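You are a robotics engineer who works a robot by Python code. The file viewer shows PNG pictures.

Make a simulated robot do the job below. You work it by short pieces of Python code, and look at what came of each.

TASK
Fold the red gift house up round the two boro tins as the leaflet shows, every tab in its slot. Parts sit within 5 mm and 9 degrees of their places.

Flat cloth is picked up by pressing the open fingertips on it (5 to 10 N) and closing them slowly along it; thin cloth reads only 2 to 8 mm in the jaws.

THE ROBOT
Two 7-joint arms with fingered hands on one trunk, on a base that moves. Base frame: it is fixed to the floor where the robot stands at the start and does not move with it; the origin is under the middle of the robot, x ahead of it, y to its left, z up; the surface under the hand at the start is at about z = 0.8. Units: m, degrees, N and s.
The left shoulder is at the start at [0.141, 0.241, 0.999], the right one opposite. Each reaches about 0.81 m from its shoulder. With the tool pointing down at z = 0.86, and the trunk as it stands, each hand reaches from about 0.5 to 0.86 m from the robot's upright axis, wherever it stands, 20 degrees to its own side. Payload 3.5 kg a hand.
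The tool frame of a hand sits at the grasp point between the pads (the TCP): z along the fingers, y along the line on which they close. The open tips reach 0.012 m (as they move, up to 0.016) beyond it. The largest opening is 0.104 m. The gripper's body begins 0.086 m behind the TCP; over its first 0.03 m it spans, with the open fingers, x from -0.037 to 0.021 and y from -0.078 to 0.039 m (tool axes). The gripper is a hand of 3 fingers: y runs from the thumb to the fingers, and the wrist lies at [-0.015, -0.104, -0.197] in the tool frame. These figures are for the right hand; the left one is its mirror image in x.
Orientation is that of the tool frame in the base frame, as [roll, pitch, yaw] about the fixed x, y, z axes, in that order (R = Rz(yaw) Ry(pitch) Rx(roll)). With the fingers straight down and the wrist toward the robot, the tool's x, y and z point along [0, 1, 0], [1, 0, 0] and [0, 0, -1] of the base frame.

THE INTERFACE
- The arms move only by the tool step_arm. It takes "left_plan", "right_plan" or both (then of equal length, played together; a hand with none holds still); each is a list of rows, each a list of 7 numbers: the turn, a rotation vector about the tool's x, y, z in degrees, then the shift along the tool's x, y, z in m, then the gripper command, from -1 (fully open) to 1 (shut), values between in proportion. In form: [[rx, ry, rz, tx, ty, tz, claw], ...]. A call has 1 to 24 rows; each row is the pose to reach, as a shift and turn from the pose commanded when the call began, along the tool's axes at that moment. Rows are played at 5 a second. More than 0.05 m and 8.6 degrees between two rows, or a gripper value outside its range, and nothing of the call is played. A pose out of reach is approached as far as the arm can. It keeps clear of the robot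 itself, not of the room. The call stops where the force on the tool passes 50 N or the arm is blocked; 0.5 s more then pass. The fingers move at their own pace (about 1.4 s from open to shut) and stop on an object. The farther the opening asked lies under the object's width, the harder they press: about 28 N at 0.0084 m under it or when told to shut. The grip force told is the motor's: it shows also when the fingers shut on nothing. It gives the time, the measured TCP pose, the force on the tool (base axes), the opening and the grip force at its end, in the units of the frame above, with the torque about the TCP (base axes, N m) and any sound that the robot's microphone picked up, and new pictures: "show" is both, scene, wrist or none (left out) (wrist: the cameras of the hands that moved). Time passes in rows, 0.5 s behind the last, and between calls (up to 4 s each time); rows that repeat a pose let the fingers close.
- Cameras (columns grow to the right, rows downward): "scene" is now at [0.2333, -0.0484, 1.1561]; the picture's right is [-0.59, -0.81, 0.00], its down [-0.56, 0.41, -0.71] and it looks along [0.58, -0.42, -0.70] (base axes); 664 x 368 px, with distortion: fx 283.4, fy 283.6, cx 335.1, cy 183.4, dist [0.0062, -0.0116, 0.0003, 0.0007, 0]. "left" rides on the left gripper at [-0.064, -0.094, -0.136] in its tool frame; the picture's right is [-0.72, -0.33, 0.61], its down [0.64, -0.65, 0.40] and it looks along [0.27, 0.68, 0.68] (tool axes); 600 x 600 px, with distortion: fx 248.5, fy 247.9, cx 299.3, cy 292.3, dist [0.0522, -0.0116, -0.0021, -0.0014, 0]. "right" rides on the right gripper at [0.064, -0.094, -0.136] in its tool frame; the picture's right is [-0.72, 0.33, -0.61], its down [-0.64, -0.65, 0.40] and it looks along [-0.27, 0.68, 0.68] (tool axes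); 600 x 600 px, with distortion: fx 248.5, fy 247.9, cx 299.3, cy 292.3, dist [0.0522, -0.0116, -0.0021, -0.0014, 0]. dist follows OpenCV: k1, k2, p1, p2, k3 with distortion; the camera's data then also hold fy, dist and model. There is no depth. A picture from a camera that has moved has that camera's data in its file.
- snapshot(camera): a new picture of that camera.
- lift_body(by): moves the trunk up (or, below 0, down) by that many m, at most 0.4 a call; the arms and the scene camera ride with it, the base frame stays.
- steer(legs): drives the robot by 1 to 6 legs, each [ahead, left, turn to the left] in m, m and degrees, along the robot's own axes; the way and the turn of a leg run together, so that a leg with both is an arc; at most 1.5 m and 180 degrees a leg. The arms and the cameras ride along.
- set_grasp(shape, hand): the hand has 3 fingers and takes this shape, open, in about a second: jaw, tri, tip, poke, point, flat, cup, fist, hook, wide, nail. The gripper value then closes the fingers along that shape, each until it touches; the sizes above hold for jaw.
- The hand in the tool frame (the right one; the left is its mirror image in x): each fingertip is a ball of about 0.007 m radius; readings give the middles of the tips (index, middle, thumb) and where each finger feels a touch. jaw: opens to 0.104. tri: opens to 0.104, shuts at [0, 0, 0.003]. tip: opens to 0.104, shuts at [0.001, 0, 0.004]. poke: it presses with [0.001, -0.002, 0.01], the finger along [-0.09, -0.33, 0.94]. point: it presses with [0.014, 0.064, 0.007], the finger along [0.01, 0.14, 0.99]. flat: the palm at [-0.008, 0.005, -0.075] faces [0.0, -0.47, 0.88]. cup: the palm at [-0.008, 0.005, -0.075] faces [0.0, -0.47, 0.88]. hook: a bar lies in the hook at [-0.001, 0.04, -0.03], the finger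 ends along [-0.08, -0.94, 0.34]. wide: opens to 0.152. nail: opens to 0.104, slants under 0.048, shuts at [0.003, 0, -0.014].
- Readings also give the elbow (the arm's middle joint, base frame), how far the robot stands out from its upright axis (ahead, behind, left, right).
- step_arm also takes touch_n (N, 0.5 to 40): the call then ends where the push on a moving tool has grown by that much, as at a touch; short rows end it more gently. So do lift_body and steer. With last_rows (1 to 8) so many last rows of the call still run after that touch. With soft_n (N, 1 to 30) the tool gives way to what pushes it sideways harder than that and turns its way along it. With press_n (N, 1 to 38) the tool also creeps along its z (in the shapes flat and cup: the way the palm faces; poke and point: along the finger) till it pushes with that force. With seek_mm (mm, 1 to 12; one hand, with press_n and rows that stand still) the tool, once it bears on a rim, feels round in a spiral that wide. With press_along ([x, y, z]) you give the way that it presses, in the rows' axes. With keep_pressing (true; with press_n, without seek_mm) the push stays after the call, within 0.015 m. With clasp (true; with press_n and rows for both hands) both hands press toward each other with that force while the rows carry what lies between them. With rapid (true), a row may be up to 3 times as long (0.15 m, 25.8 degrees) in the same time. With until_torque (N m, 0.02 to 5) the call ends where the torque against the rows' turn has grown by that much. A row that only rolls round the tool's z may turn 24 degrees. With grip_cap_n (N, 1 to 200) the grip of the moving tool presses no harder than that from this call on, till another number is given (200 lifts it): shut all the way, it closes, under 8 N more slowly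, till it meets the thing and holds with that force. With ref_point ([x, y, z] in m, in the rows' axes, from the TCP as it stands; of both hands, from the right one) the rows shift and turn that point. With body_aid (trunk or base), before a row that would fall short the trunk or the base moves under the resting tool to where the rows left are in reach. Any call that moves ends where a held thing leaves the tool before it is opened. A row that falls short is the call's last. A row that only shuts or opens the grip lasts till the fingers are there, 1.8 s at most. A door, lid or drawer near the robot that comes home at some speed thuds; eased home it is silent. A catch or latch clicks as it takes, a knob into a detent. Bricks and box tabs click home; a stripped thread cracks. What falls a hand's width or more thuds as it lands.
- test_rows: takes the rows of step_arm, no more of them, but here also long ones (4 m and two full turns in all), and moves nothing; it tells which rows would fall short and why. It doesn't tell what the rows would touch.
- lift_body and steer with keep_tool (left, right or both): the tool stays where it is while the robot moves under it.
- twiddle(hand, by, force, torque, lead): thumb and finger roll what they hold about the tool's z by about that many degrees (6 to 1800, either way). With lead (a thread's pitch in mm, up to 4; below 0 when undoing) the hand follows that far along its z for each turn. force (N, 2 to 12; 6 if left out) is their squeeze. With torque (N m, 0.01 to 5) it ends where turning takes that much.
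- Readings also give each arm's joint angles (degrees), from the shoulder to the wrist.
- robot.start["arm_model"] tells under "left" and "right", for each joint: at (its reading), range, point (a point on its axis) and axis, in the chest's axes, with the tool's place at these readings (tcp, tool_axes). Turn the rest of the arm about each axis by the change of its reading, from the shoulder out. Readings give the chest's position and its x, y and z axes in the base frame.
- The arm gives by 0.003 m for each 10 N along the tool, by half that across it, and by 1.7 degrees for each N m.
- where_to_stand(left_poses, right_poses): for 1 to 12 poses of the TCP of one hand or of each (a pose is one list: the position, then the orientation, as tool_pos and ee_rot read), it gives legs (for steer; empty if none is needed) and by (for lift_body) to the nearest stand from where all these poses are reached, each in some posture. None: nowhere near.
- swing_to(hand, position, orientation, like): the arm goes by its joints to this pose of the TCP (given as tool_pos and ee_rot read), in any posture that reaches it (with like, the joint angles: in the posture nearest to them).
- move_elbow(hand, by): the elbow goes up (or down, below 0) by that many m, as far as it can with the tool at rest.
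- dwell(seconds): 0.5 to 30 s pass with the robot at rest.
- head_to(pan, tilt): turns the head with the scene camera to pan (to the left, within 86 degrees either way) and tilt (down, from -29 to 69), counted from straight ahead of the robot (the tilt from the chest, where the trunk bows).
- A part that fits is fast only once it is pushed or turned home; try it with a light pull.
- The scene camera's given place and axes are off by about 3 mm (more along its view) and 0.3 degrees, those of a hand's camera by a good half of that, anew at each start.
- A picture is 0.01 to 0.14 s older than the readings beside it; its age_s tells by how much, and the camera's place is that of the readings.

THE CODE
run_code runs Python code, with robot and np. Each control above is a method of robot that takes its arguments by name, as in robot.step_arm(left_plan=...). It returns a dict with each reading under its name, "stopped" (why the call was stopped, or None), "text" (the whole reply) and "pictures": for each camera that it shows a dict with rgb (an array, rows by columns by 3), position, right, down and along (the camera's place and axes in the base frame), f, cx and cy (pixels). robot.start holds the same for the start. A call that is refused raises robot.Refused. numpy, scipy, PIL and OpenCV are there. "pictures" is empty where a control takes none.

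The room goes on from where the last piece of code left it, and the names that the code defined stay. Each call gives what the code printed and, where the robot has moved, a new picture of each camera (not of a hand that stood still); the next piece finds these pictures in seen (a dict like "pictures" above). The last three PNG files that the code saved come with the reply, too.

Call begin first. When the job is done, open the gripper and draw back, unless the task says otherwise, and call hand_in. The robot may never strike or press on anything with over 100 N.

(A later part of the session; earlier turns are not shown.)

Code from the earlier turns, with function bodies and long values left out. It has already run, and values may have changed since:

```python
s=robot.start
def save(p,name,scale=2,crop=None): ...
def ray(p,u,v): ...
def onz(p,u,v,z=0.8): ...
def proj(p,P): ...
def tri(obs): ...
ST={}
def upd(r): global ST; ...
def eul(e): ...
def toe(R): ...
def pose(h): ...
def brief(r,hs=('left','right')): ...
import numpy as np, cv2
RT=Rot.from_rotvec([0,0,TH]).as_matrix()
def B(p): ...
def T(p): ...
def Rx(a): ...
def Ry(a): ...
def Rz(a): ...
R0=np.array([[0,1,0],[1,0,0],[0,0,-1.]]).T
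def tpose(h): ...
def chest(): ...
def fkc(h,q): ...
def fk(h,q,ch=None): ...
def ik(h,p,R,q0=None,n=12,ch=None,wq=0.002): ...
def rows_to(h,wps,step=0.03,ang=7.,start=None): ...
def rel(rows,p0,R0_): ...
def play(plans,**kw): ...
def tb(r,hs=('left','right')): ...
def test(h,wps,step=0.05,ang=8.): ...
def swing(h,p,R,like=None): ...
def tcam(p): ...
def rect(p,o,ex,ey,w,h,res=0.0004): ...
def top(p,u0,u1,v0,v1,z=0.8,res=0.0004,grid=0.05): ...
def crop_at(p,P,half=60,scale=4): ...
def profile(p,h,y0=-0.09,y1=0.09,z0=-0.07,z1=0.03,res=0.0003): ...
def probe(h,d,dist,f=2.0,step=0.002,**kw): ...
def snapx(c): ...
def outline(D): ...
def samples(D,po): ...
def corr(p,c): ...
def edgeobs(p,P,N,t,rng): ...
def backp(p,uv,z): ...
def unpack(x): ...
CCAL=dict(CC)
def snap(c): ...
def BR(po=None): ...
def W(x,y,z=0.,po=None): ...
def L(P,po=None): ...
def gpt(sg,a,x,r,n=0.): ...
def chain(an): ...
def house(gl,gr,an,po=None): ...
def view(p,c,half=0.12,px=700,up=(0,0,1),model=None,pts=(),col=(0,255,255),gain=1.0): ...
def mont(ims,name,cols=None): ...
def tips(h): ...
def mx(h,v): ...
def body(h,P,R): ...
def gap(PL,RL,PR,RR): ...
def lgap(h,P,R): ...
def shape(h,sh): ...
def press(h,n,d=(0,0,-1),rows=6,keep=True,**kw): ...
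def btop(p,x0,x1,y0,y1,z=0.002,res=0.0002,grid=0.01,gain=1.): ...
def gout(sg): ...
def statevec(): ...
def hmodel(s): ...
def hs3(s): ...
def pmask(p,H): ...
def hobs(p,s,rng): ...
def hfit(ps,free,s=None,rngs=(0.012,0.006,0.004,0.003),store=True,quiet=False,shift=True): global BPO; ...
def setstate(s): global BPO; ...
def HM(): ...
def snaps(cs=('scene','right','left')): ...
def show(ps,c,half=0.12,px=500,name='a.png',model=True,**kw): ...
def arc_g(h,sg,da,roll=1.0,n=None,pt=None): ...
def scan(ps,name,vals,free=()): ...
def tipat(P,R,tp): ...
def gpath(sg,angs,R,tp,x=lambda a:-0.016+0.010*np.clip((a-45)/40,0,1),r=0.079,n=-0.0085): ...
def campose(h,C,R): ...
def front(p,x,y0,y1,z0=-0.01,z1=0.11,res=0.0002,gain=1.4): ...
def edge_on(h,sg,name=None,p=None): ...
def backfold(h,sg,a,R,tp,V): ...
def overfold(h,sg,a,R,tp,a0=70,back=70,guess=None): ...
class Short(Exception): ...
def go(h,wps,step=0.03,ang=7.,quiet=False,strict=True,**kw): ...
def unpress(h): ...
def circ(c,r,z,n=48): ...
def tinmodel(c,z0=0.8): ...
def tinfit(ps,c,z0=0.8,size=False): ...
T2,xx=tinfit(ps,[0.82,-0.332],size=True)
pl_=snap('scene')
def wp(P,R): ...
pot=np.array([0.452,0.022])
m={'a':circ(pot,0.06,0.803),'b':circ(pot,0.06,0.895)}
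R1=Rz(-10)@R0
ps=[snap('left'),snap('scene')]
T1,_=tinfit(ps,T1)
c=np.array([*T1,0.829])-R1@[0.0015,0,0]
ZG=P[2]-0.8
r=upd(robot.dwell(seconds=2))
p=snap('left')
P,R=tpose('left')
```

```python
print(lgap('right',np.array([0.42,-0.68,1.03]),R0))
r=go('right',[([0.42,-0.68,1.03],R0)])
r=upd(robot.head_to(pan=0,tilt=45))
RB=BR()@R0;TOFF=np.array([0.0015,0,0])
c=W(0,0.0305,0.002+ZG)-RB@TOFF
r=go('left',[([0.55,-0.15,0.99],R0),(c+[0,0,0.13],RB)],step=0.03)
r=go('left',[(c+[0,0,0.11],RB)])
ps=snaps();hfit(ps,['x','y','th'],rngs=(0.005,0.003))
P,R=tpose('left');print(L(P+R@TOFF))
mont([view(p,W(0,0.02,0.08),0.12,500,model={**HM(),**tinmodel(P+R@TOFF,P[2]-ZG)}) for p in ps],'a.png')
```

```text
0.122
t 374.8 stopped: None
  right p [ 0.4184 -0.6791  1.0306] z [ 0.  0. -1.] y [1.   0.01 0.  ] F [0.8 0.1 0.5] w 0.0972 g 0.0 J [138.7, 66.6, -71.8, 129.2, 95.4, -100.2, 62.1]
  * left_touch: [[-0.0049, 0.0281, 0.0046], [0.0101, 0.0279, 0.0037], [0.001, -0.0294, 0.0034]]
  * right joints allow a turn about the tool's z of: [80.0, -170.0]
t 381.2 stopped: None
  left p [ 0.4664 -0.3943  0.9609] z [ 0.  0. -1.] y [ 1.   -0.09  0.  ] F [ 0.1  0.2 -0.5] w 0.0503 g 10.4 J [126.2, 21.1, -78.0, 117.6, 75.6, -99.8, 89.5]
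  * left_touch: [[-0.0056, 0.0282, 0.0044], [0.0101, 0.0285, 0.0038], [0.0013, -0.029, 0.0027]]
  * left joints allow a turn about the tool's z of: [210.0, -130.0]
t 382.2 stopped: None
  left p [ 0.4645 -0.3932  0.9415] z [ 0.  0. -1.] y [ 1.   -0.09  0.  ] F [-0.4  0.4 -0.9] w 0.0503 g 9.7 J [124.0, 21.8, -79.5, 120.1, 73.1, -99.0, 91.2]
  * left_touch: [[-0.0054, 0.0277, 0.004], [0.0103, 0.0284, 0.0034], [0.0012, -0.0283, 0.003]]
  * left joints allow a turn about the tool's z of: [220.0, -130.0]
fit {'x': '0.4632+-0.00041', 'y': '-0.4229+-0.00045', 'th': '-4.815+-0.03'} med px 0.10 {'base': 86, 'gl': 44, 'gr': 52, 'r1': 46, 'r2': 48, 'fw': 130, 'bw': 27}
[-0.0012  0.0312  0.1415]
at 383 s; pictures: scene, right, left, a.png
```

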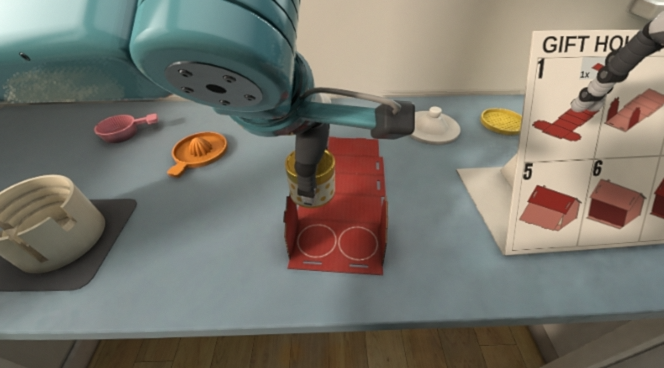

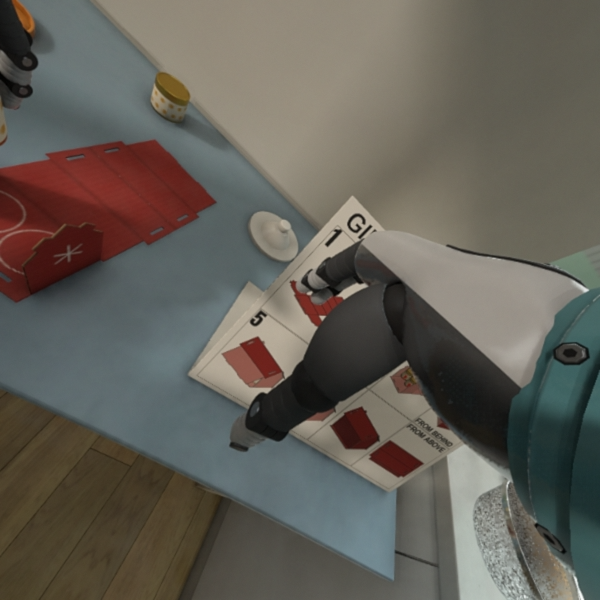

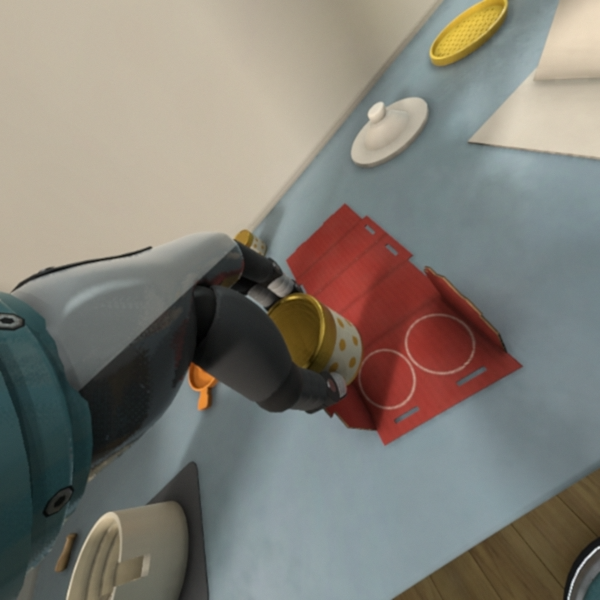

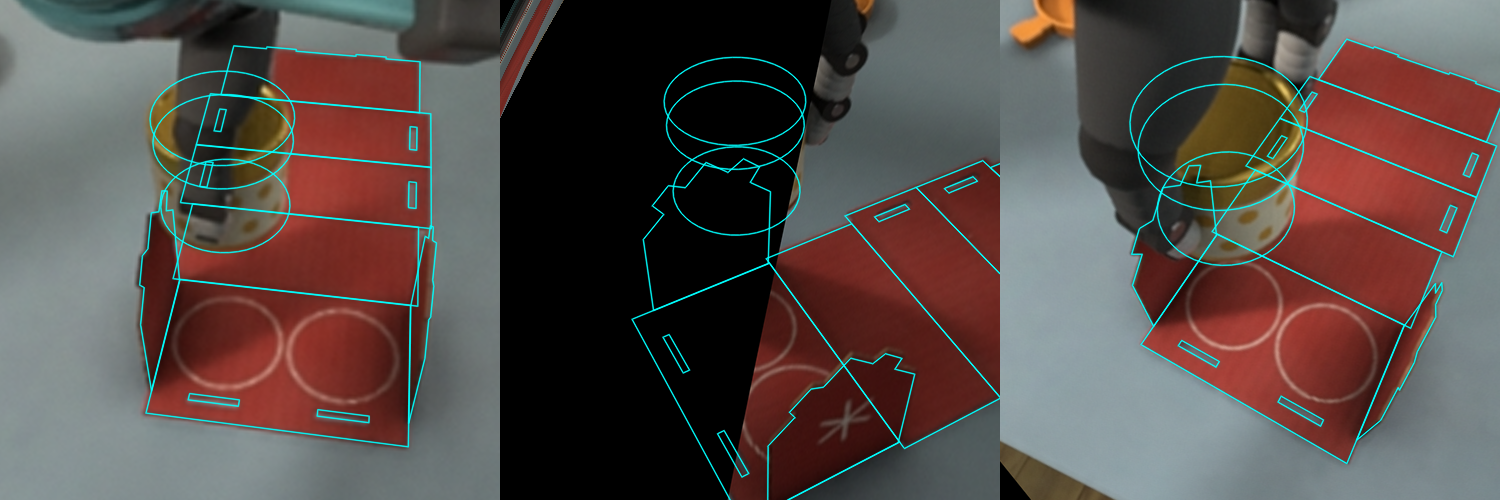

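```python
TOFF=np.array([0.0025,0,0]);TR=0.0283
c=W(0,0.030,0.002+ZG)-RB@TOFF
r=go('left',[(c+[0,0,0.09],RB),(c+[0,0,0.02],RB)],step=0.012)
c=W(0,0.0325,0.002+ZG)-RB@TOFF
r=go('left',[(c+[0,0,0.006],RB)],step=0.004)
ps=snaps();hfit(ps,['x','y','th'],rngs=(0.005,0.003))
P,R=tpose('left');print(L(P+R@TOFF))
def rings(): return {'c1':circ(W(0,0.0325),0.0305,0.802),'c2':circ(W(0,-0.0325),0.0305,0.802)}
mont([view(p,W(0,0.03,0.02),0.06,700,model={**rings(),**tinmodel(P+R@TOFF,P[2]-ZG)}) for p in (ps[0],ps[2])],'a.png')
```

```text
t 387.4 stopped: None
  left p [ 0.4663 -0.3931  0.8499] z [ 0.   -0.01 -1.  ] y [ 1.   -0.09  0.  ] F [ 0.1  0.7 -2.2] w 0.0502 g 10.0 J [115.7, 22.4, -88.9, 125.2, 60.3, -94.3, 97.4]
  * left_touch: [[-0.0051, 0.0278, 0.0044], [0.0109, 0.0288, 0.0034], [0.0001, -0.0293, 0.0035]]
  * left joints allow a turn about the tool's z of: [240.0, -130.0]
t 388.9 stopped: None
  left p [ 0.4643 -0.3935  0.8376] z [ 0. -0. -1.] y [ 1.   -0.09  0.  ] F [-0.1  0.1 -0.1] w 0.0502 g 10.3 J [114.3, 21.9, -90.3, 125.5, 58.4, -94.3, 98.2]
  * left_touch: [[-0.0046, 0.0288, 0.004], [0.0097, 0.0279, 0.0047], [-0.0001, -0.0289, 0.0032]]
  * left joints allow a turn about the tool's z of: [240.0, -90.0]
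fit {'x': '0.4629+-0.00039', 'y': '-0.4221+-0.00043', 'th': '-4.917+-0.027'} med px 0.13 {'base': 85, 'gl': 33, 'gr': 62, 'r1': 44, 'r2': 48, 'fw': 139, 'bw': 19}
[-0.001   0.0311  0.0376]
at 390 s; pictures: scene, left, a.png
```

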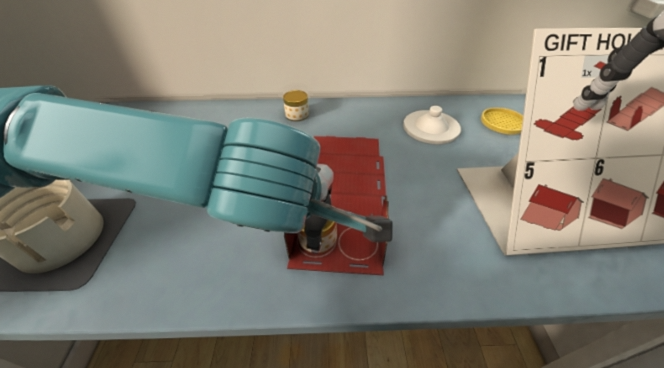

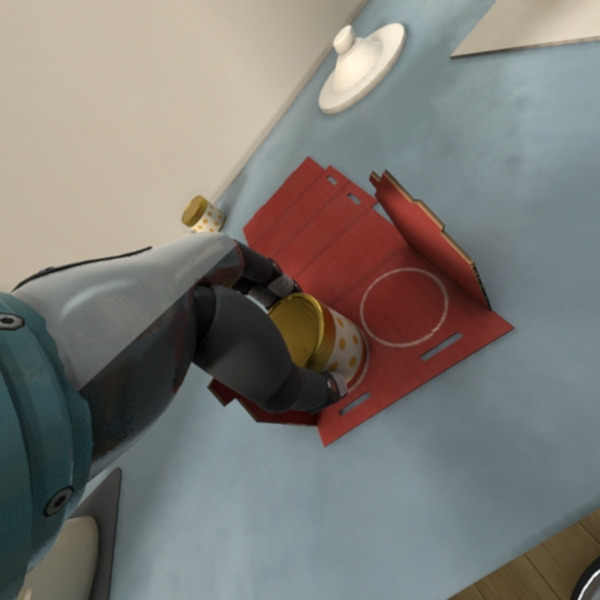

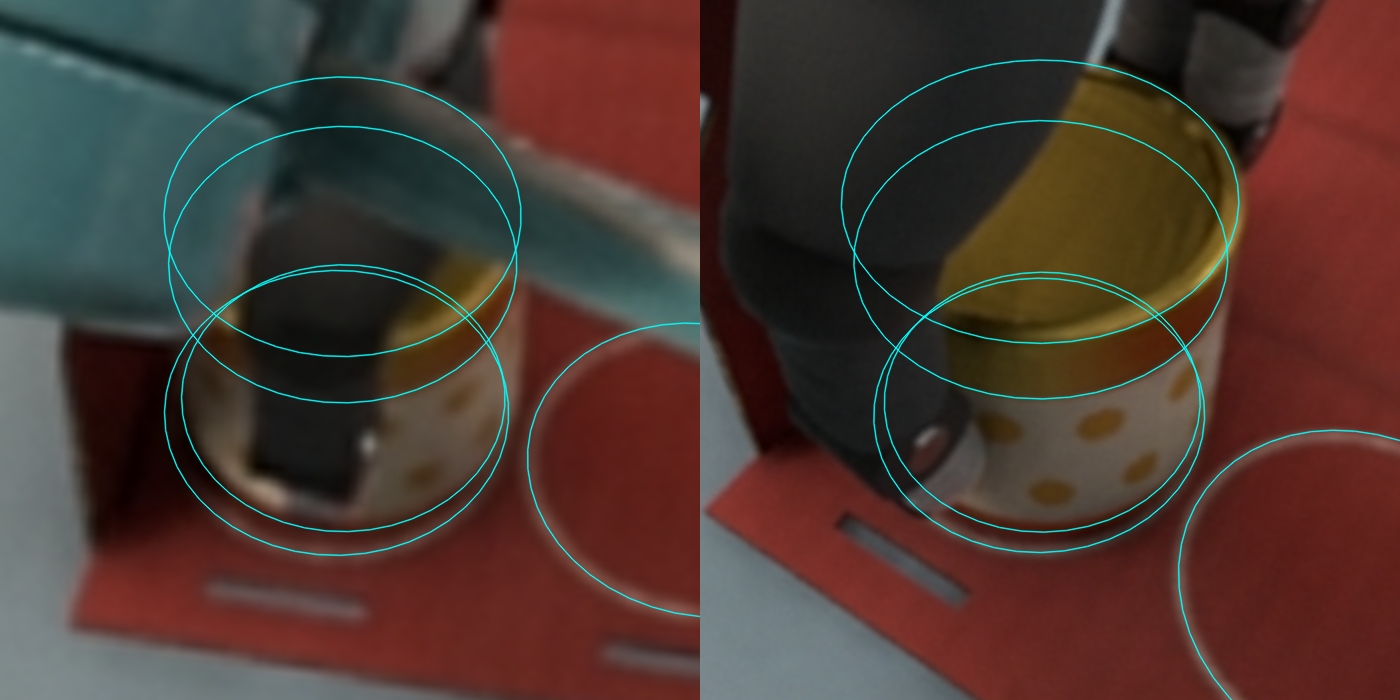

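```python
P,R=tpose('left')
r=go('left',[(P+BR()@[0.0003,0.0022,-0.002],R)],step=0.002)
r=probe('left',[0,0,-1],0.010,1.8,step=0.001);assert r['stopped']
print(L(tpose('left')[0]+R@TOFF))
r=go('left',[(None,None,-0.5,3)])
P,R=tpose('left')
r=go('left',[(P+[0,-0.002,0.04],R),(P+[0,-0.002,0.13],R)],step=0.015)
ps=snaps();hfit(ps,['x','y','th','gl','gr'],rngs=(0.005,0.003))
TA=W(0,0.0325)
mont([view(p,W(0,0.03,0.02),0.06,700,model={**rings(),**tinmodel(TA,0.802)}) for p in (ps[0],ps[2])],'a.png')
```

```text
t 393.1 stopped: None
  left p [ 0.4654 -0.3914  0.836 ] z [-0.  0. -1.] y [ 1.   -0.09 -0.  ] F [ 0.1 -0.2 -0.7] w 0.0502 g 9.9 J [114.0, 22.5, -90.4, 125.6, 58.3, -94.0, 97.8]
  * left_touch: [[-0.0046, 0.028, 0.0043], [0.01, 0.0285, 0.0037], [0.001, -0.0292, 0.0033]]
  * left joints allow a turn about the tool's z of: [240.0, -90.0]
t 395.4 stopped: stopped in row 7 (left hand): the force on the tool changed by as much as was asked; the commanded pose now lies on the row's line, as far along as the tool got
  left p [ 0.4645 -0.391   0.8326] z [-0.01  0.   -1.  ] y [ 1.   -0.09 -0.01] F [0.7 0.2 0.9] w 0.0502 g 10.0 J [113.5, 22.4, -90.8, 125.5, 57.7, -93.8, 97.9]
  * left_touch: [[-0.0053, 0.0281, 0.0035], [0.0104, 0.0273, 0.0033], [0.0005, -0.0282, 0.0029]]
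  * left joints allow a turn about the tool's z of: [240.0, -90.0]
  * stopped in row 7 (left hand): the force on the tool changed by as much as was asked; the commanded pose now lies on the row's line, as far along as the tool got
[-0.0011  0.0336  0.0326]
t 397.5 stopped: None
  left p [ 0.4624 -0.3918  0.8317] z [-0.01  0.   -1.  ] y [ 1.   -0.09 -0.01] F [0.1 0.2 0.4] w 0.0778 g 0.1 J [113.5, 22.4, -90.7, 125.6, 57.8, -93.9, 98.0]
  * left joints allow a turn about the tool's z of: [240.0, -90.0]
t 400.8 stopped: None
  left p [ 0.4664 -0.3956  0.9607] z [-0.01  0.   -1.  ] y [ 1.   -0.09 -0.01] F [ 0.5  0.3 -0.5] w 0.0778 g 0.0 J [126.9, 20.8, -76.9, 117.2, 76.7, -100.7, 89.3]
  * left joints allow a turn about the tool's z of: [210.0, -130.0]
fit {'x': '0.464+-0.00037', 'y': '-0.4222+-0.0005', 'th': '-4.803+-0.037', 'gl': '90.5+-0.18', 'gr': '91.68+-0.15'} med px 0.11 {'base': 86, 'gl': 65, 'gr': 54, 'bw': 40, 'r1': 58, 'r2': 53, 'fw': 126}
at 402 s; pictures: scene, left, a.png
```

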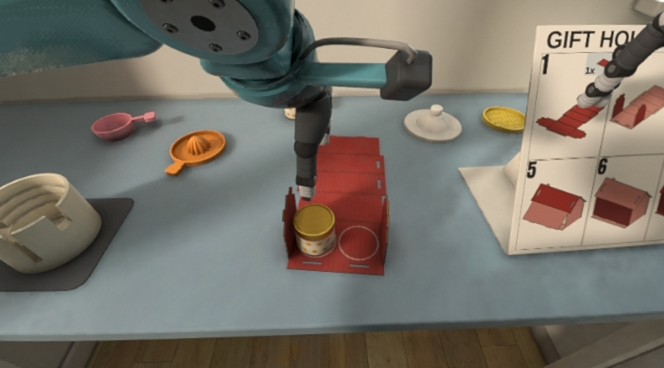

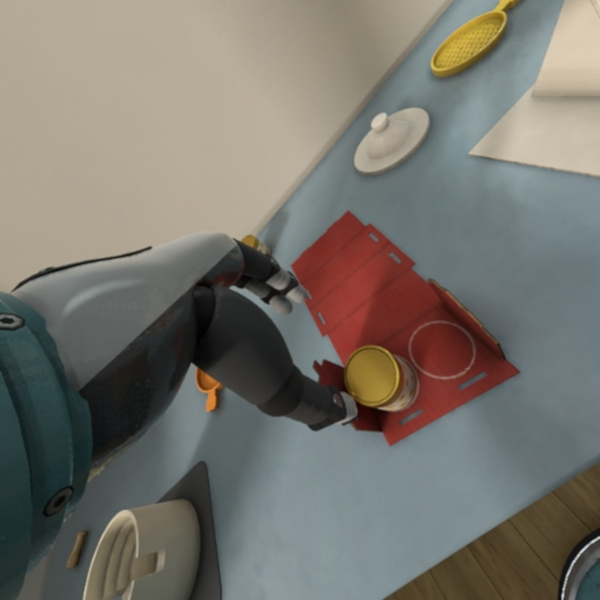

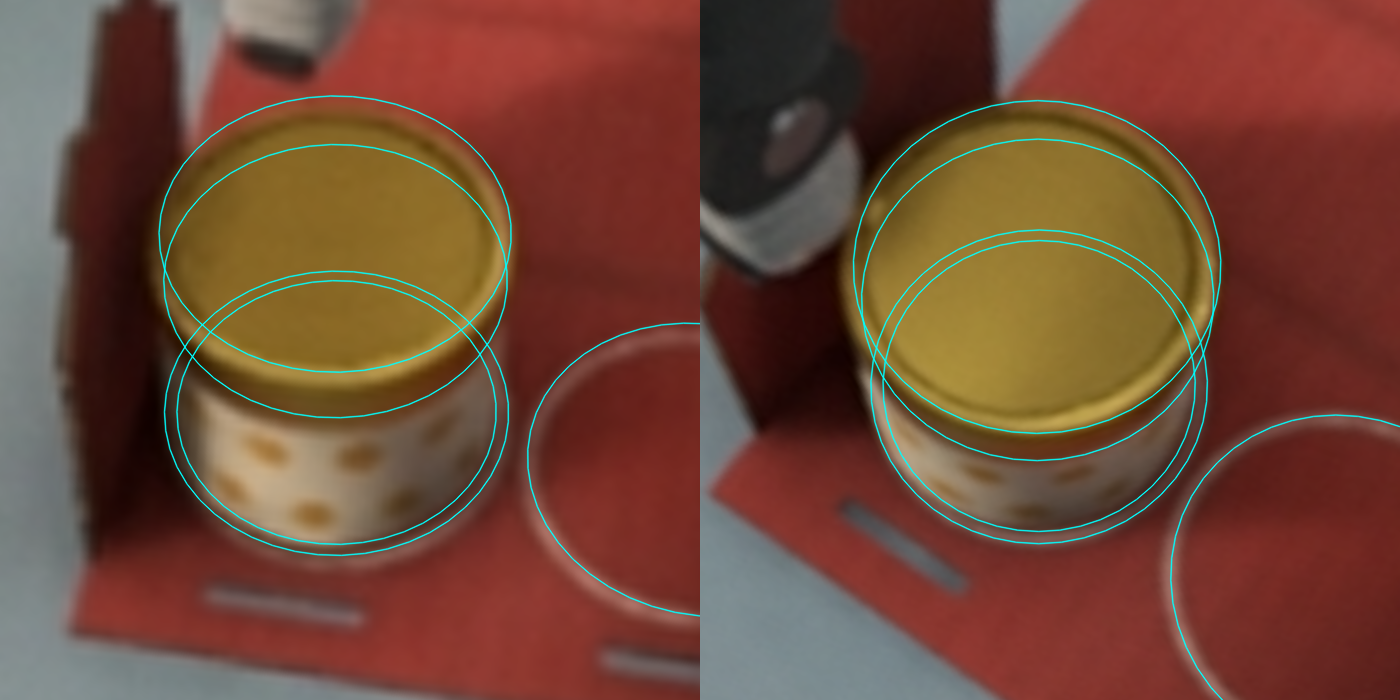

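```python
r=go('left',[([0.56,-0.30,0.99],R0,-0.6)])
r=go('right',[([0.40,-0.66,1.05],R0)])
r=upd(robot.steer(legs=[[0.06,0.0,0]]));tb(r);print(T([*ST['robot x, y, heading'][:2],0]))
R2=Rz(-20)@Ry(-10)@R0
test('left',[([*T2,0.93],R2),([*T2,0.83],R2)])
r=go('left',[([T2[0]-0.03,T2[1],0.93],R2),([*T2,0.895],R2)])
ps=[snap('left'),snap('scene')]
mont([view(p,[*T2,0.84],0.08,600,model=tinmodel(T2),pts=tips('left')) for p in ps],'a.png')
```

```text
t 405.6 stopped: None
  left p [ 0.5595 -0.2989  0.989 ] z [ 0.  0. -1.] y [1. 0. 0.] F [ 0.1 -0.1  0.4] w 0.0834 g 0.1 J [126.4, 33.4, -77.0, 104.5, 74.1, -96.1, 68.9]
  * left joints allow a turn about the tool's z of: [130.0, -110.0]
t 406.7 stopped: None
  right p [ 0.3977 -0.6603  1.0494] z [ 0.  0. -1.] y [1.   0.01 0.  ] F [0.5 0.1 0.2] w 0.0972 g 0.0 J [144.6, 62.4, -70.9, 129.0, 100.9, -103.6, 67.2]
  * right joints allow a turn about the tool's z of: [60.0, -170.0]
t 408.1 stopped: None
  left p [ 0.62   -0.3002  0.9893] z [ 0.  0. -1.] y [1. 0. 0.] F [-0.4  0.5 -0.2] w 0.0834 g 0.0 J [126.4, 33.4, -77.1, 104.7, 74.0, -96.2, 69.0]
  right p [ 0.4579 -0.6595  1.0473] z [ 0.  0. -1.] y [1.   0.01 0.  ] F [-0.2 -0.1 -0.8] w 0.0972 g 0.0 J [144.6, 62.4, -71.0, 128.9, 100.9, -103.5, 67.1]
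[ 0.0343 -0.4141  0.    ]
every row is in reach
left fingertips at the last pose, as now bent (base frame): [[0.75, -0.563, 0.835], [0.761, -0.55, 0.835], [0.674, -0.503, 0.819]]
t 411.1 stopped: None
  left p [ 0.8257 -0.3261  0.8949] z [ 0.16 -0.06 -0.98] y [ 0.93 -0.34  0.17] F [0.6 0.9 0.6] w 0.0834 g 0.0 J [110.4, 16.8, -77.4, 54.9, 67.7, -56.6, 21.4]
  * left joints allow a turn about the tool's z of: [30.0, -60.0]
at 412 s; pictures: scene, right, left, a.png
```

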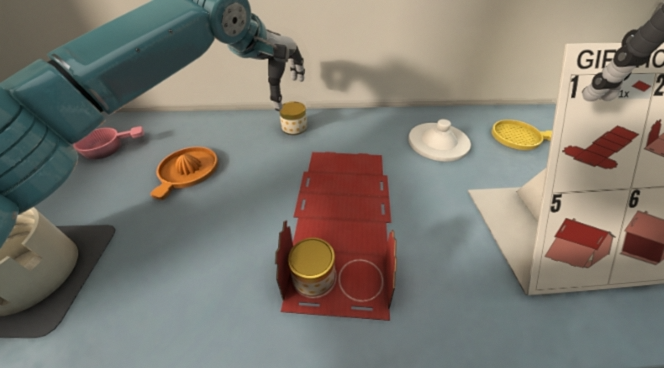

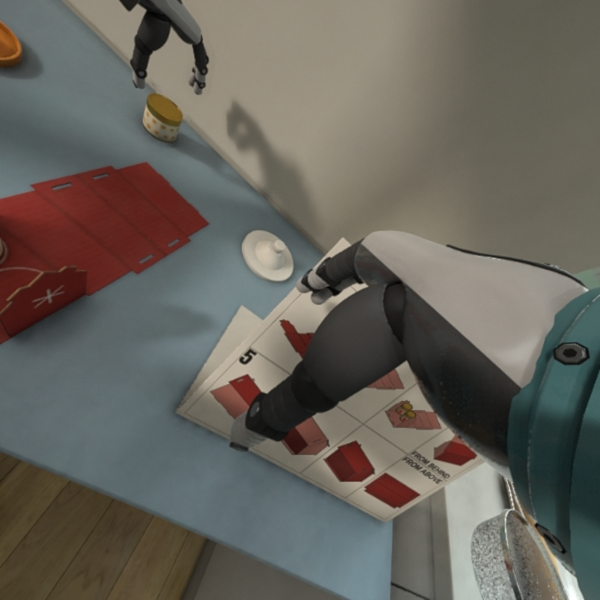

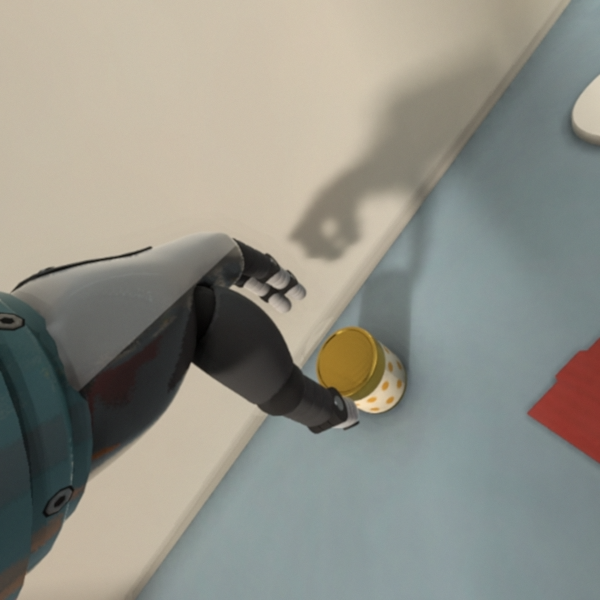

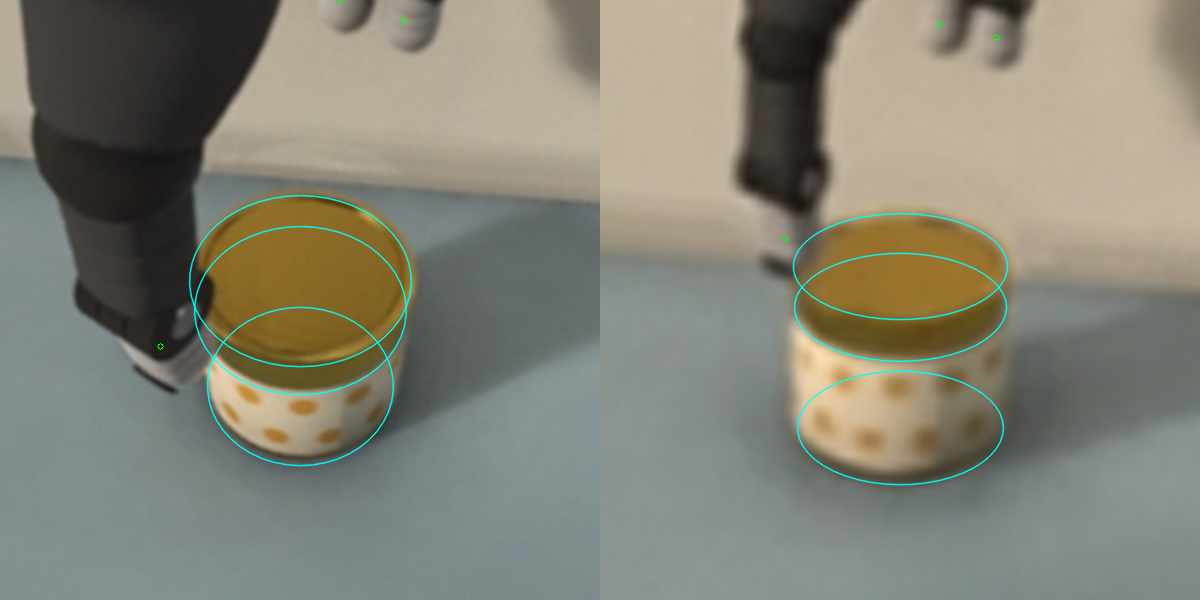

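```python
T2=T2+[0.0015,-0.0003]
c=np.array([*T2,0.829])-R2@[0.0015,0,0]-np.array([0.0007,0,0])
r=go('left',[(c+[0,0,0.04],R2),(c,R2)],step=0.012,touch_n=4);assert not r['stopped']
r=go('left',[(c,R2)],quiet=True)
r=go('left',[(None,None,1.0,6)],grip_cap_n=10)
print(r['left_fingertips'])
P,R=tpose('left');ZG=P[2]-0.8;RG=R.copy();TOFF=R.T@(np.array([*T2,P[2]])-P);print(TOFF)
r=go('left',[(P+[0,0,0.03],R)],step=0.008)
r=go('left',[(P+[-0.04,0,0.13],R),([0.66,-0.38,0.97],Rz(15)@R)])
r=upd(robot.steer(legs=[[-0.08,0.0,0]]));tb(r);print(T([*ST['robot x, y, heading'][:2],0]))
ps=snaps();hfit(ps,['x','y','th'],rngs=(0.006,0.004,0.003))
p=snap('left');P,R=tpose('left')
mont([view(p,P,0.06,600,model=tinmodel(P+R@TOFF,P[2]-ZG),pts=tips('left')) for p in ps],'a.png')
```

```text
t 417.4 stopped: None
  left p [ 0.8291 -0.3357  0.8289] z [ 0.16 -0.06 -0.98] y [ 0.92 -0.34  0.18] F [-0.3 -0.4  0.5] w 0.0834 g 0.1 J [104.4, 15.9, -80.4, 54.3, 64.1, -49.8, 24.2]
  * left joints allow a turn about the tool's z of: [30.0, -60.0]
t 421.1 stopped: None
  left p [ 0.828  -0.3312  0.8285] z [ 0.16 -0.05 -0.99] y [ 0.93 -0.34  0.17] F [-0.   0.9 -0.1] w 0.0513 g 10.4 J [104.5, 16.7, -80.5, 55.2, 63.9, -50.2, 24.1]
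  * left_touch: [[-0.0041, 0.0289, 0.0028], [0.0094, 0.0292, 0.0035], [0.0003, -0.0284, 0.0041]]
  * left joints allow a turn about the tool's z of: [30.0, -60.0]
[[-0.0062, 0.0327, 0.0044], [0.0113, 0.0321, 0.0042], [-0.0001, -0.0332, 0.0028]]
[0.0018 0.0007 0.0001]
t 422.6 stopped: None
  left p [ 0.8292 -0.3309  0.8578] z [ 0.17 -0.05 -0.98] y [ 0.92 -0.34  0.17] F [ 0.4 -0.5 -0.3] w 0.0513 g 10.1 J [106.9, 16.7, -78.9, 55.0, 65.3, -53.2, 22.8]
  * left_touch: [[-0.0052, 0.029, 0.0025], [0.0094, 0.0283, 0.0021], [-0.0004, -0.0289, 0.0041]]
  * left joints allow a turn about the tool's z of: [30.0, -60.0]
t 425.4 stopped: None
  left p [ 0.662  -0.3748  0.9698] z [ 0.18 -0.01 -0.98] y [ 0.98 -0.08  0.18] F [-0.7 -0.2 -2. ] w 0.051 g 9.7 J [122.7, 22.9, -80.4, 99.8, 59.8, -88.1, 71.0]
  * left_touch: [[-0.0051, 0.0277, 0.0041], [0.0086, 0.0292, 0.0033], [0.001, -0.0286, 0.0045]]
  * left joints allow a turn about the tool's z of: [130.0, -100.0]
t 427.1 stopped: None
  left p [ 0.5831 -0.3758  0.9702] z [ 0.17 -0.01 -0.98] y [ 0.98 -0.09  0.17] F [ 0.3 -1.  -1.7] w 0.0509 g 9.6 J [122.7, 22.9, -80.4, 99.8, 59.9, -88.0, 70.8]
  right p [ 0.3785 -0.6595  1.0486] z [ 0.  0. -1.] y [1. 0. 0.] F [-0.4  0.1  0.5] w 0.0972 g 0.0 J [144.6, 62.4, -70.9, 128.9, 101.0, -103.6, 67.1]
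  * left_touch: [[-0.0052, 0.0279, 0.0041], [0.0088, 0.0287, 0.003], [0.0007, -0.029, 0.004]]
[-0.0467 -0.4125  0.    ]
fit {'x': '0.4624+-0.00043', 'y': '-0.4223+-0.00038', 'th': '-4.862+-0.033'} med px 0.10 {'base': 69, 'gl': 67, 'gr': 33, 'bw': 43, 'r1': 68, 'r2': 66, 'fw': 140}
at 430 s; pictures: scene, right, left, a.png
```

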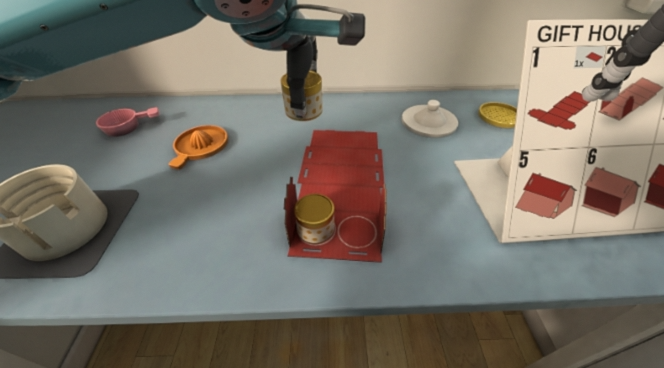

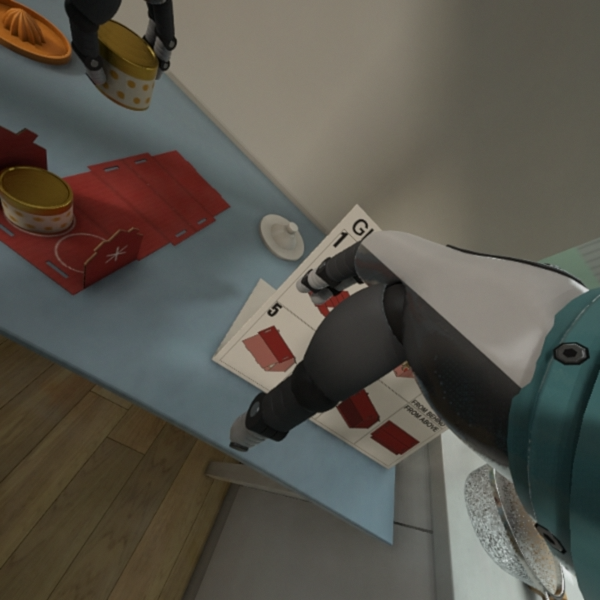

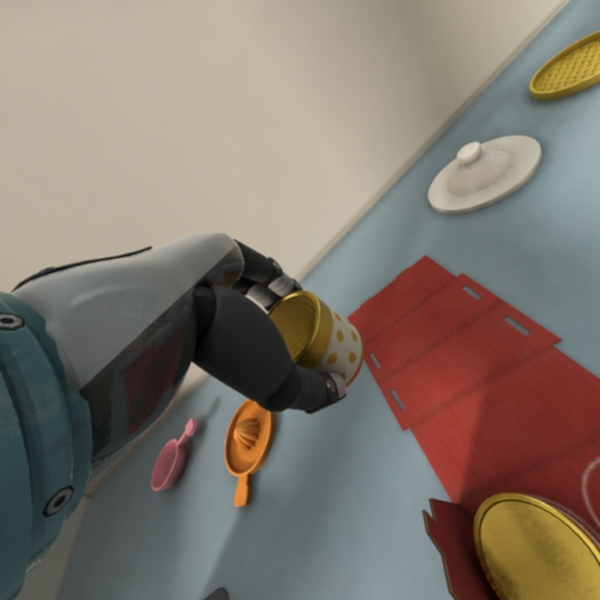

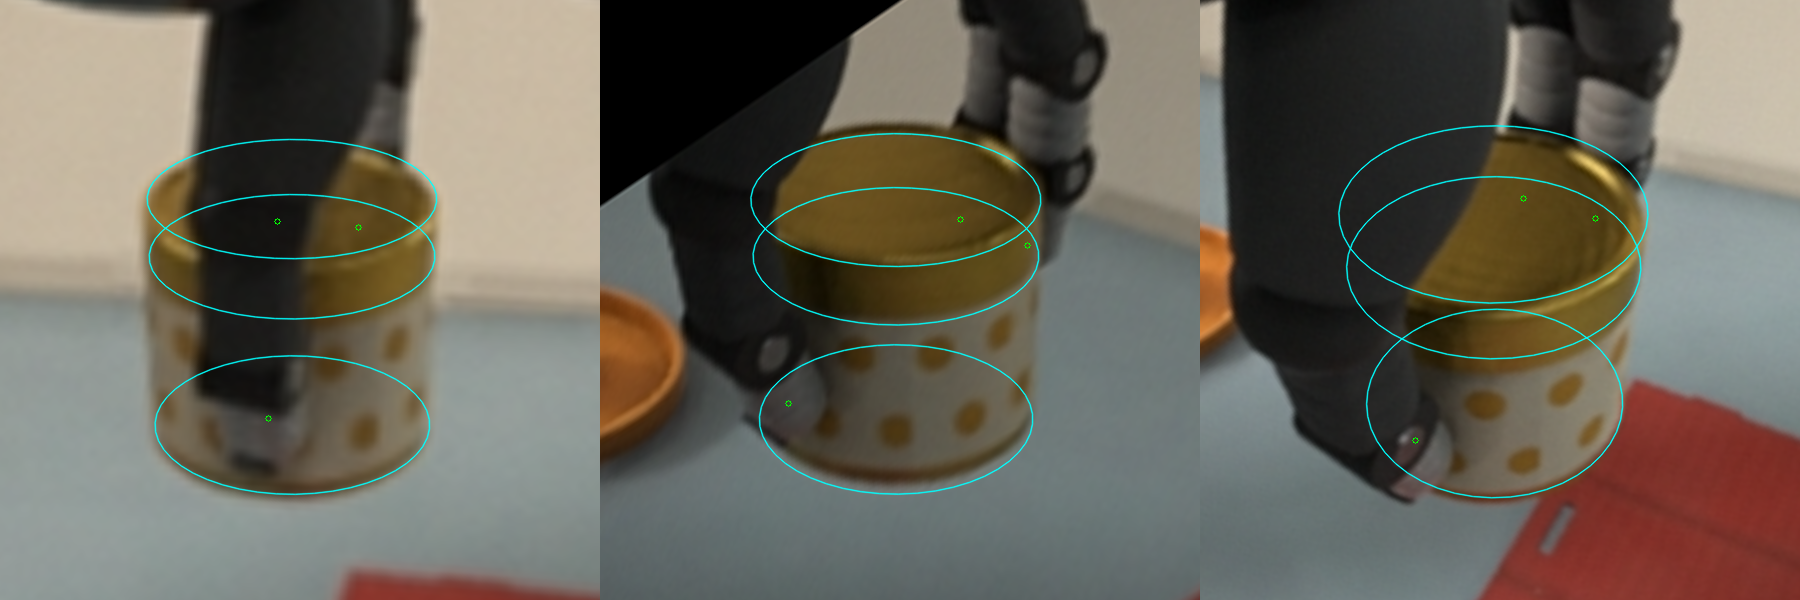

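```python
TR=0.0288
RB2=BR()@Ry(-10)@R0
cc=lambda y,dz:(W(0,y,0.002+ZG+dz)-RB2@TOFF,RB2)
print(gap(*cc(-0.03,0.11),*tpose('right')))
r=go('left',[cc(-0.028,0.13),cc(-0.028,0.11)])
r=go('left',[cc(-0.028,0.062)],step=0.012)
P,R=tpose('left');print(L(P+R@TOFF))
r=go('left',[cc(-0.030,0.056),cc(-0.0305,0.02),cc(-0.0322,0.006)],step=0.006)
ps=snaps();hfit(ps,['x','y','th'],rngs=(0.005,0.003))
P,R=tpose('left');print(L(P+R@TOFF))
mont([view(p,W(0,-0.03,0.02),0.06,600,model={**rings(),**tinmodel(P+R@TOFF,P[2]-ZG)}) for p in ps],'a.png')
```

```text
(0.104, (5, 6))
t 433.6 stopped: None
  left p [ 0.4576 -0.4522  0.9421] z [ 0.18 -0.02 -0.98] y [ 0.98 -0.08  0.18] F [ 0.6  0.4 -1.2] w 0.0509 g 10.3 J [131.1, 11.0, -85.6, 116.4, 66.1, -97.0, 99.5]
  * left_touch: [[-0.004, 0.0279, 0.0025], [0.0092, 0.029, 0.0038], [0.0013, -0.0298, 0.0041]]
  * left joints allow a turn about the tool's z of: [230.0, -110.0]
t 435.3 stopped: None
  left p [ 0.4592 -0.4528  0.8904] z [ 0.17 -0.01 -0.99] y [ 0.98 -0.08  0.17] F [-0.7  0.3 -1.1] w 0.0509 g 9.7 J [125.8, 10.3, -90.7, 118.9, 59.7, -96.0, 103.3]
  * left_touch: [[-0.0052, 0.0277, 0.0029], [0.009, 0.0273, 0.0028], [0.0001, -0.0292, 0.0041]]
  * left joints allow a turn about the tool's z of: [240.0, -90.0]
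[ 0.0001 -0.0288  0.0904]
t 438.1 stopped: None
  left p [ 0.4597 -0.456   0.8374] z [ 0.17 -0.01 -0.99] y [ 0.98 -0.08  0.17] F [-0.4  0.5 -0.5] w 0.0509 g 10.3 J [120.4, 8.9, -97.0, 119.6, 52.1, -94.2, 107.5]
  * left_touch: [[-0.0043, 0.0281, 0.0026], [0.009, 0.0279, 0.0025], [0.0002, -0.0291, 0.0045]]
  * left joints allow a turn about the tool's z of: [250.0, -80.0]
fit {'x': '0.4628+-0.00054', 'y': '-0.4227+-0.0005', 'th': '-4.847+-0.036'} med px 0.13 {'base': 86, 'gl': 34, 'r1': 34, 'r2': 50, 'fw': 130, 'gr': 30, 'bw': 24}
[ 0.0005 -0.0316  0.0374]
at 439 s; pictures: scene, left, a.png
```

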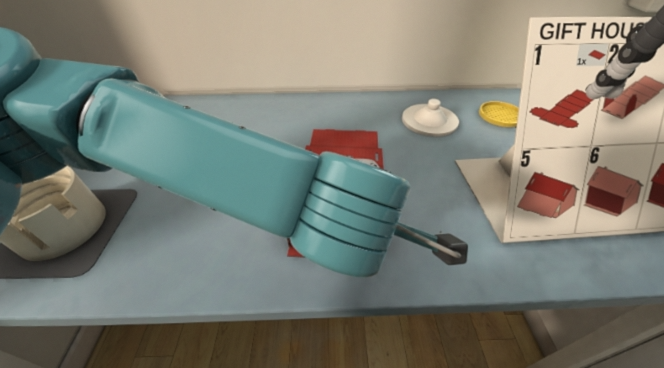

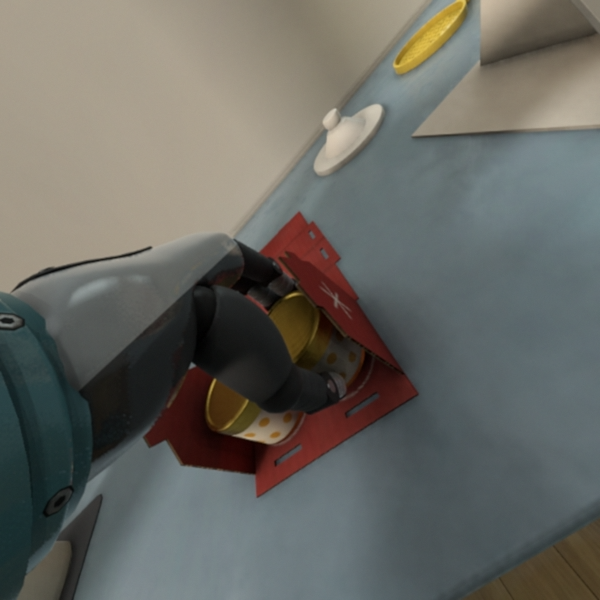

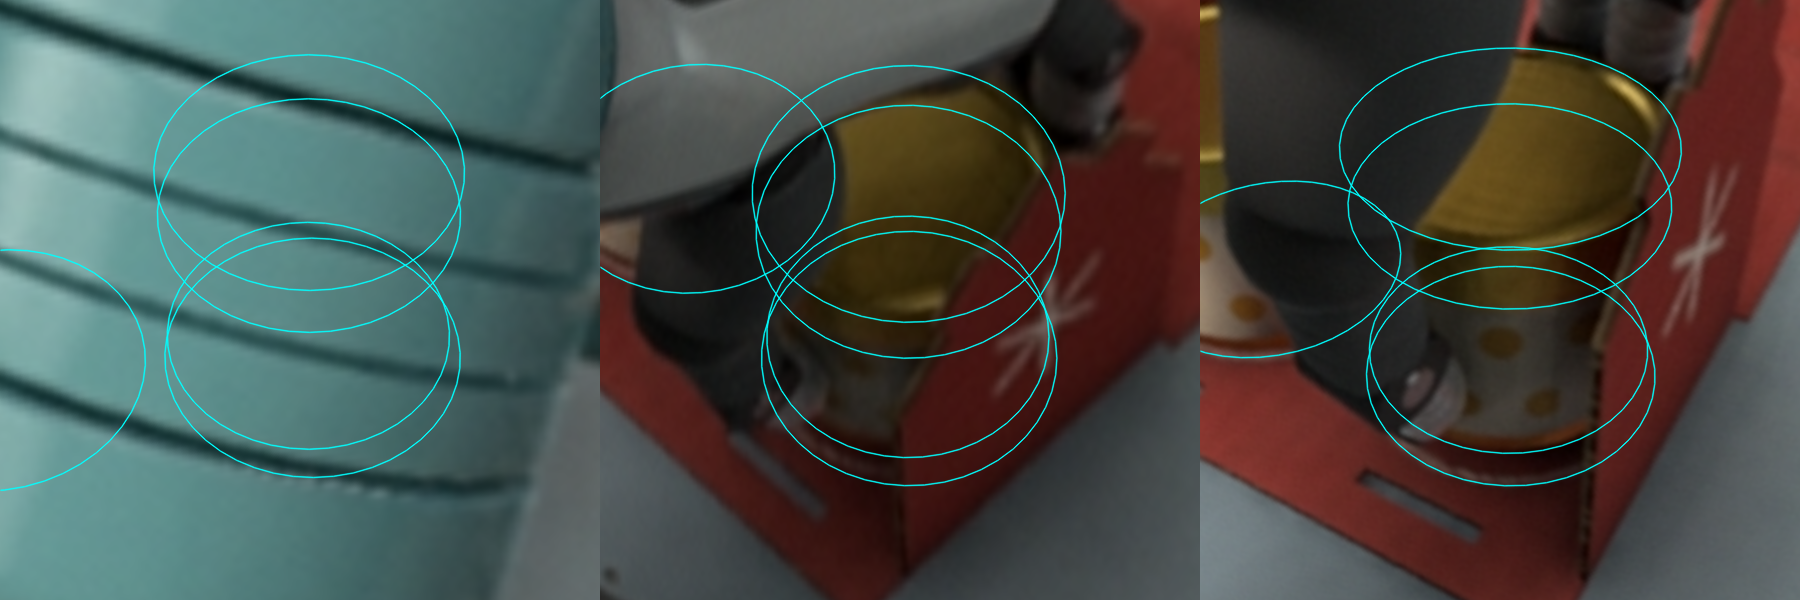

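```python
P,R=tpose('left')
r=go('left',[(P+BR()@[0.0012,-0.0005,-0.002],R)],step=0.002)
r=probe('left',[0,0,-1],0.010,1.8,step=0.001);assert r['stopped']
print(L(tpose('left')[0]+R@TOFF))
r=go('left',[(None,None,-0.55,3)])
P,R=tpose('left')
r=go('left',[(P+[0,0.002,0.04],R),(P+[0,0.002,0.13],R)],step=0.015)
r=go('left',[([0.47,-0.30,0.98],BR()@R0)])
r=go('right',[([0.46,-0.55,0.98],BR()@R0)])
ps=snaps();hfit(ps,['x','y','th','gl','gr'],rngs=(0.005,0.003))
def tins2(): return {**rings(),**{k+'1':v for k,v in tinmodel(W(0,0.0325),0.802).items()},**{k+'2':v for k,v in tinmodel(W(0,-0.0325),0.802).items()}}
mont([view(p,W(0,0,0.03),0.085,600,model=tins2()) for p in ps],'a.png')
```

```text
t 441.9 stopped: None
  left p [ 0.4584 -0.4559  0.8348] z [ 0.17 -0.01 -0.99] y [ 0.98 -0.08  0.17] F [ 0.2 -0.5 -0.7] w 0.0509 g 9.7 J [120.1, 8.9, -97.3, 119.6, 51.7, -94.1, 107.6]
  * left_touch: [[-0.0048, 0.0285, 0.0028], [0.0093, 0.0288, 0.0029], [0.0002, -0.0288, 0.0044]]
  * left joints allow a turn about the tool's z of: [250.0, -80.0]
t 444.2 stopped: stopped in row 7 (left hand): the force on the tool changed by as much as was asked; the commanded pose now lies on the row's line, as far along as the tool got
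  left p [ 0.4605 -0.4548  0.8303] z [ 0.17 -0.01 -0.99] y [ 0.98 -0.08  0.17] F [0.2 0.1 0.4] w 0.0516 g 10.4 J [119.6, 8.8, -97.8, 119.4, 51.0, -93.9, 107.7]
  * left_touch: [[-0.005, 0.0293, 0.0022], [0.0092, 0.0287, 0.0034], [0.0003, -0.029, 0.003]]
  * left joints allow a turn about the tool's z of: [250.0, -80.0]
  * stopped in row 7 (left hand): the force on the tool changed by as much as was asked; the commanded pose now lies on the row's line, as far along as the tool got
[ 0.0012 -0.0303  0.0303]
t 446.4 stopped: None
  left p [ 0.4605 -0.4548  0.8302] z [ 0.17 -0.01 -0.99] y [ 0.98 -0.08  0.17] F [-0.1  0.5  0.8] w 0.0795 g 0.1 J [119.6, 8.8, -97.8, 119.4, 50.9, -93.9, 107.8]
  * left joints allow a turn about the tool's z of: [250.0, -80.0]
t 448.9 stopped: None
  left p [ 0.4614 -0.4521  0.9608] z [ 0.17 -0.01 -0.99] y [ 0.98 -0.08  0.17] F [ 0.3  0.7 -0.2] w 0.0795 g 0.0 J [131.3, 10.6, -82.4, 113.4, 67.7, -98.9, 95.8]
  * left joints allow a turn about the tool's z of: [220.0, -110.0]
t 451.0 stopped: None
  left p [ 0.4713 -0.3023  0.9804] z [-0. -0. -1.] y [ 1.   -0.09 -0.  ] F [0.  0.6 0.5] w 0.08 g 0.1 J [130.2, 38.8, -76.3, 120.3, 81.3, -96.5, 76.0]
  * left joints allow a turn about the tool's z of: [180.0, -140.0]
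t 453.1 stopped: None
  right p [ 0.46   -0.5488  0.979 ] z [ 0. -0. -1.] y [ 1.   -0.09  0.  ] F [ 0.7 -0.  -0.4] w 0.0972 g 0.1 J [136.6, 38.6, -82.7, 121.8, 83.6, -97.5, 85.6]
  * right joints allow a turn about the tool's z of: [130.0, -210.0]
fit {'x': '0.4636+-0.00037', 'y': '-0.4222+-0.00053', 'th': '-4.828+-0.035', 'gl': '90.35+-0.1', 'gr': '91.51+-0.19'} med px 0.10 {'base': 83, 'gl': 80, 'gr': 29, 'bw': 50, 'r1': 68, 'r2': 72, 'fw': 153}
at 454 s; pictures: scene, right, left, a.png
```

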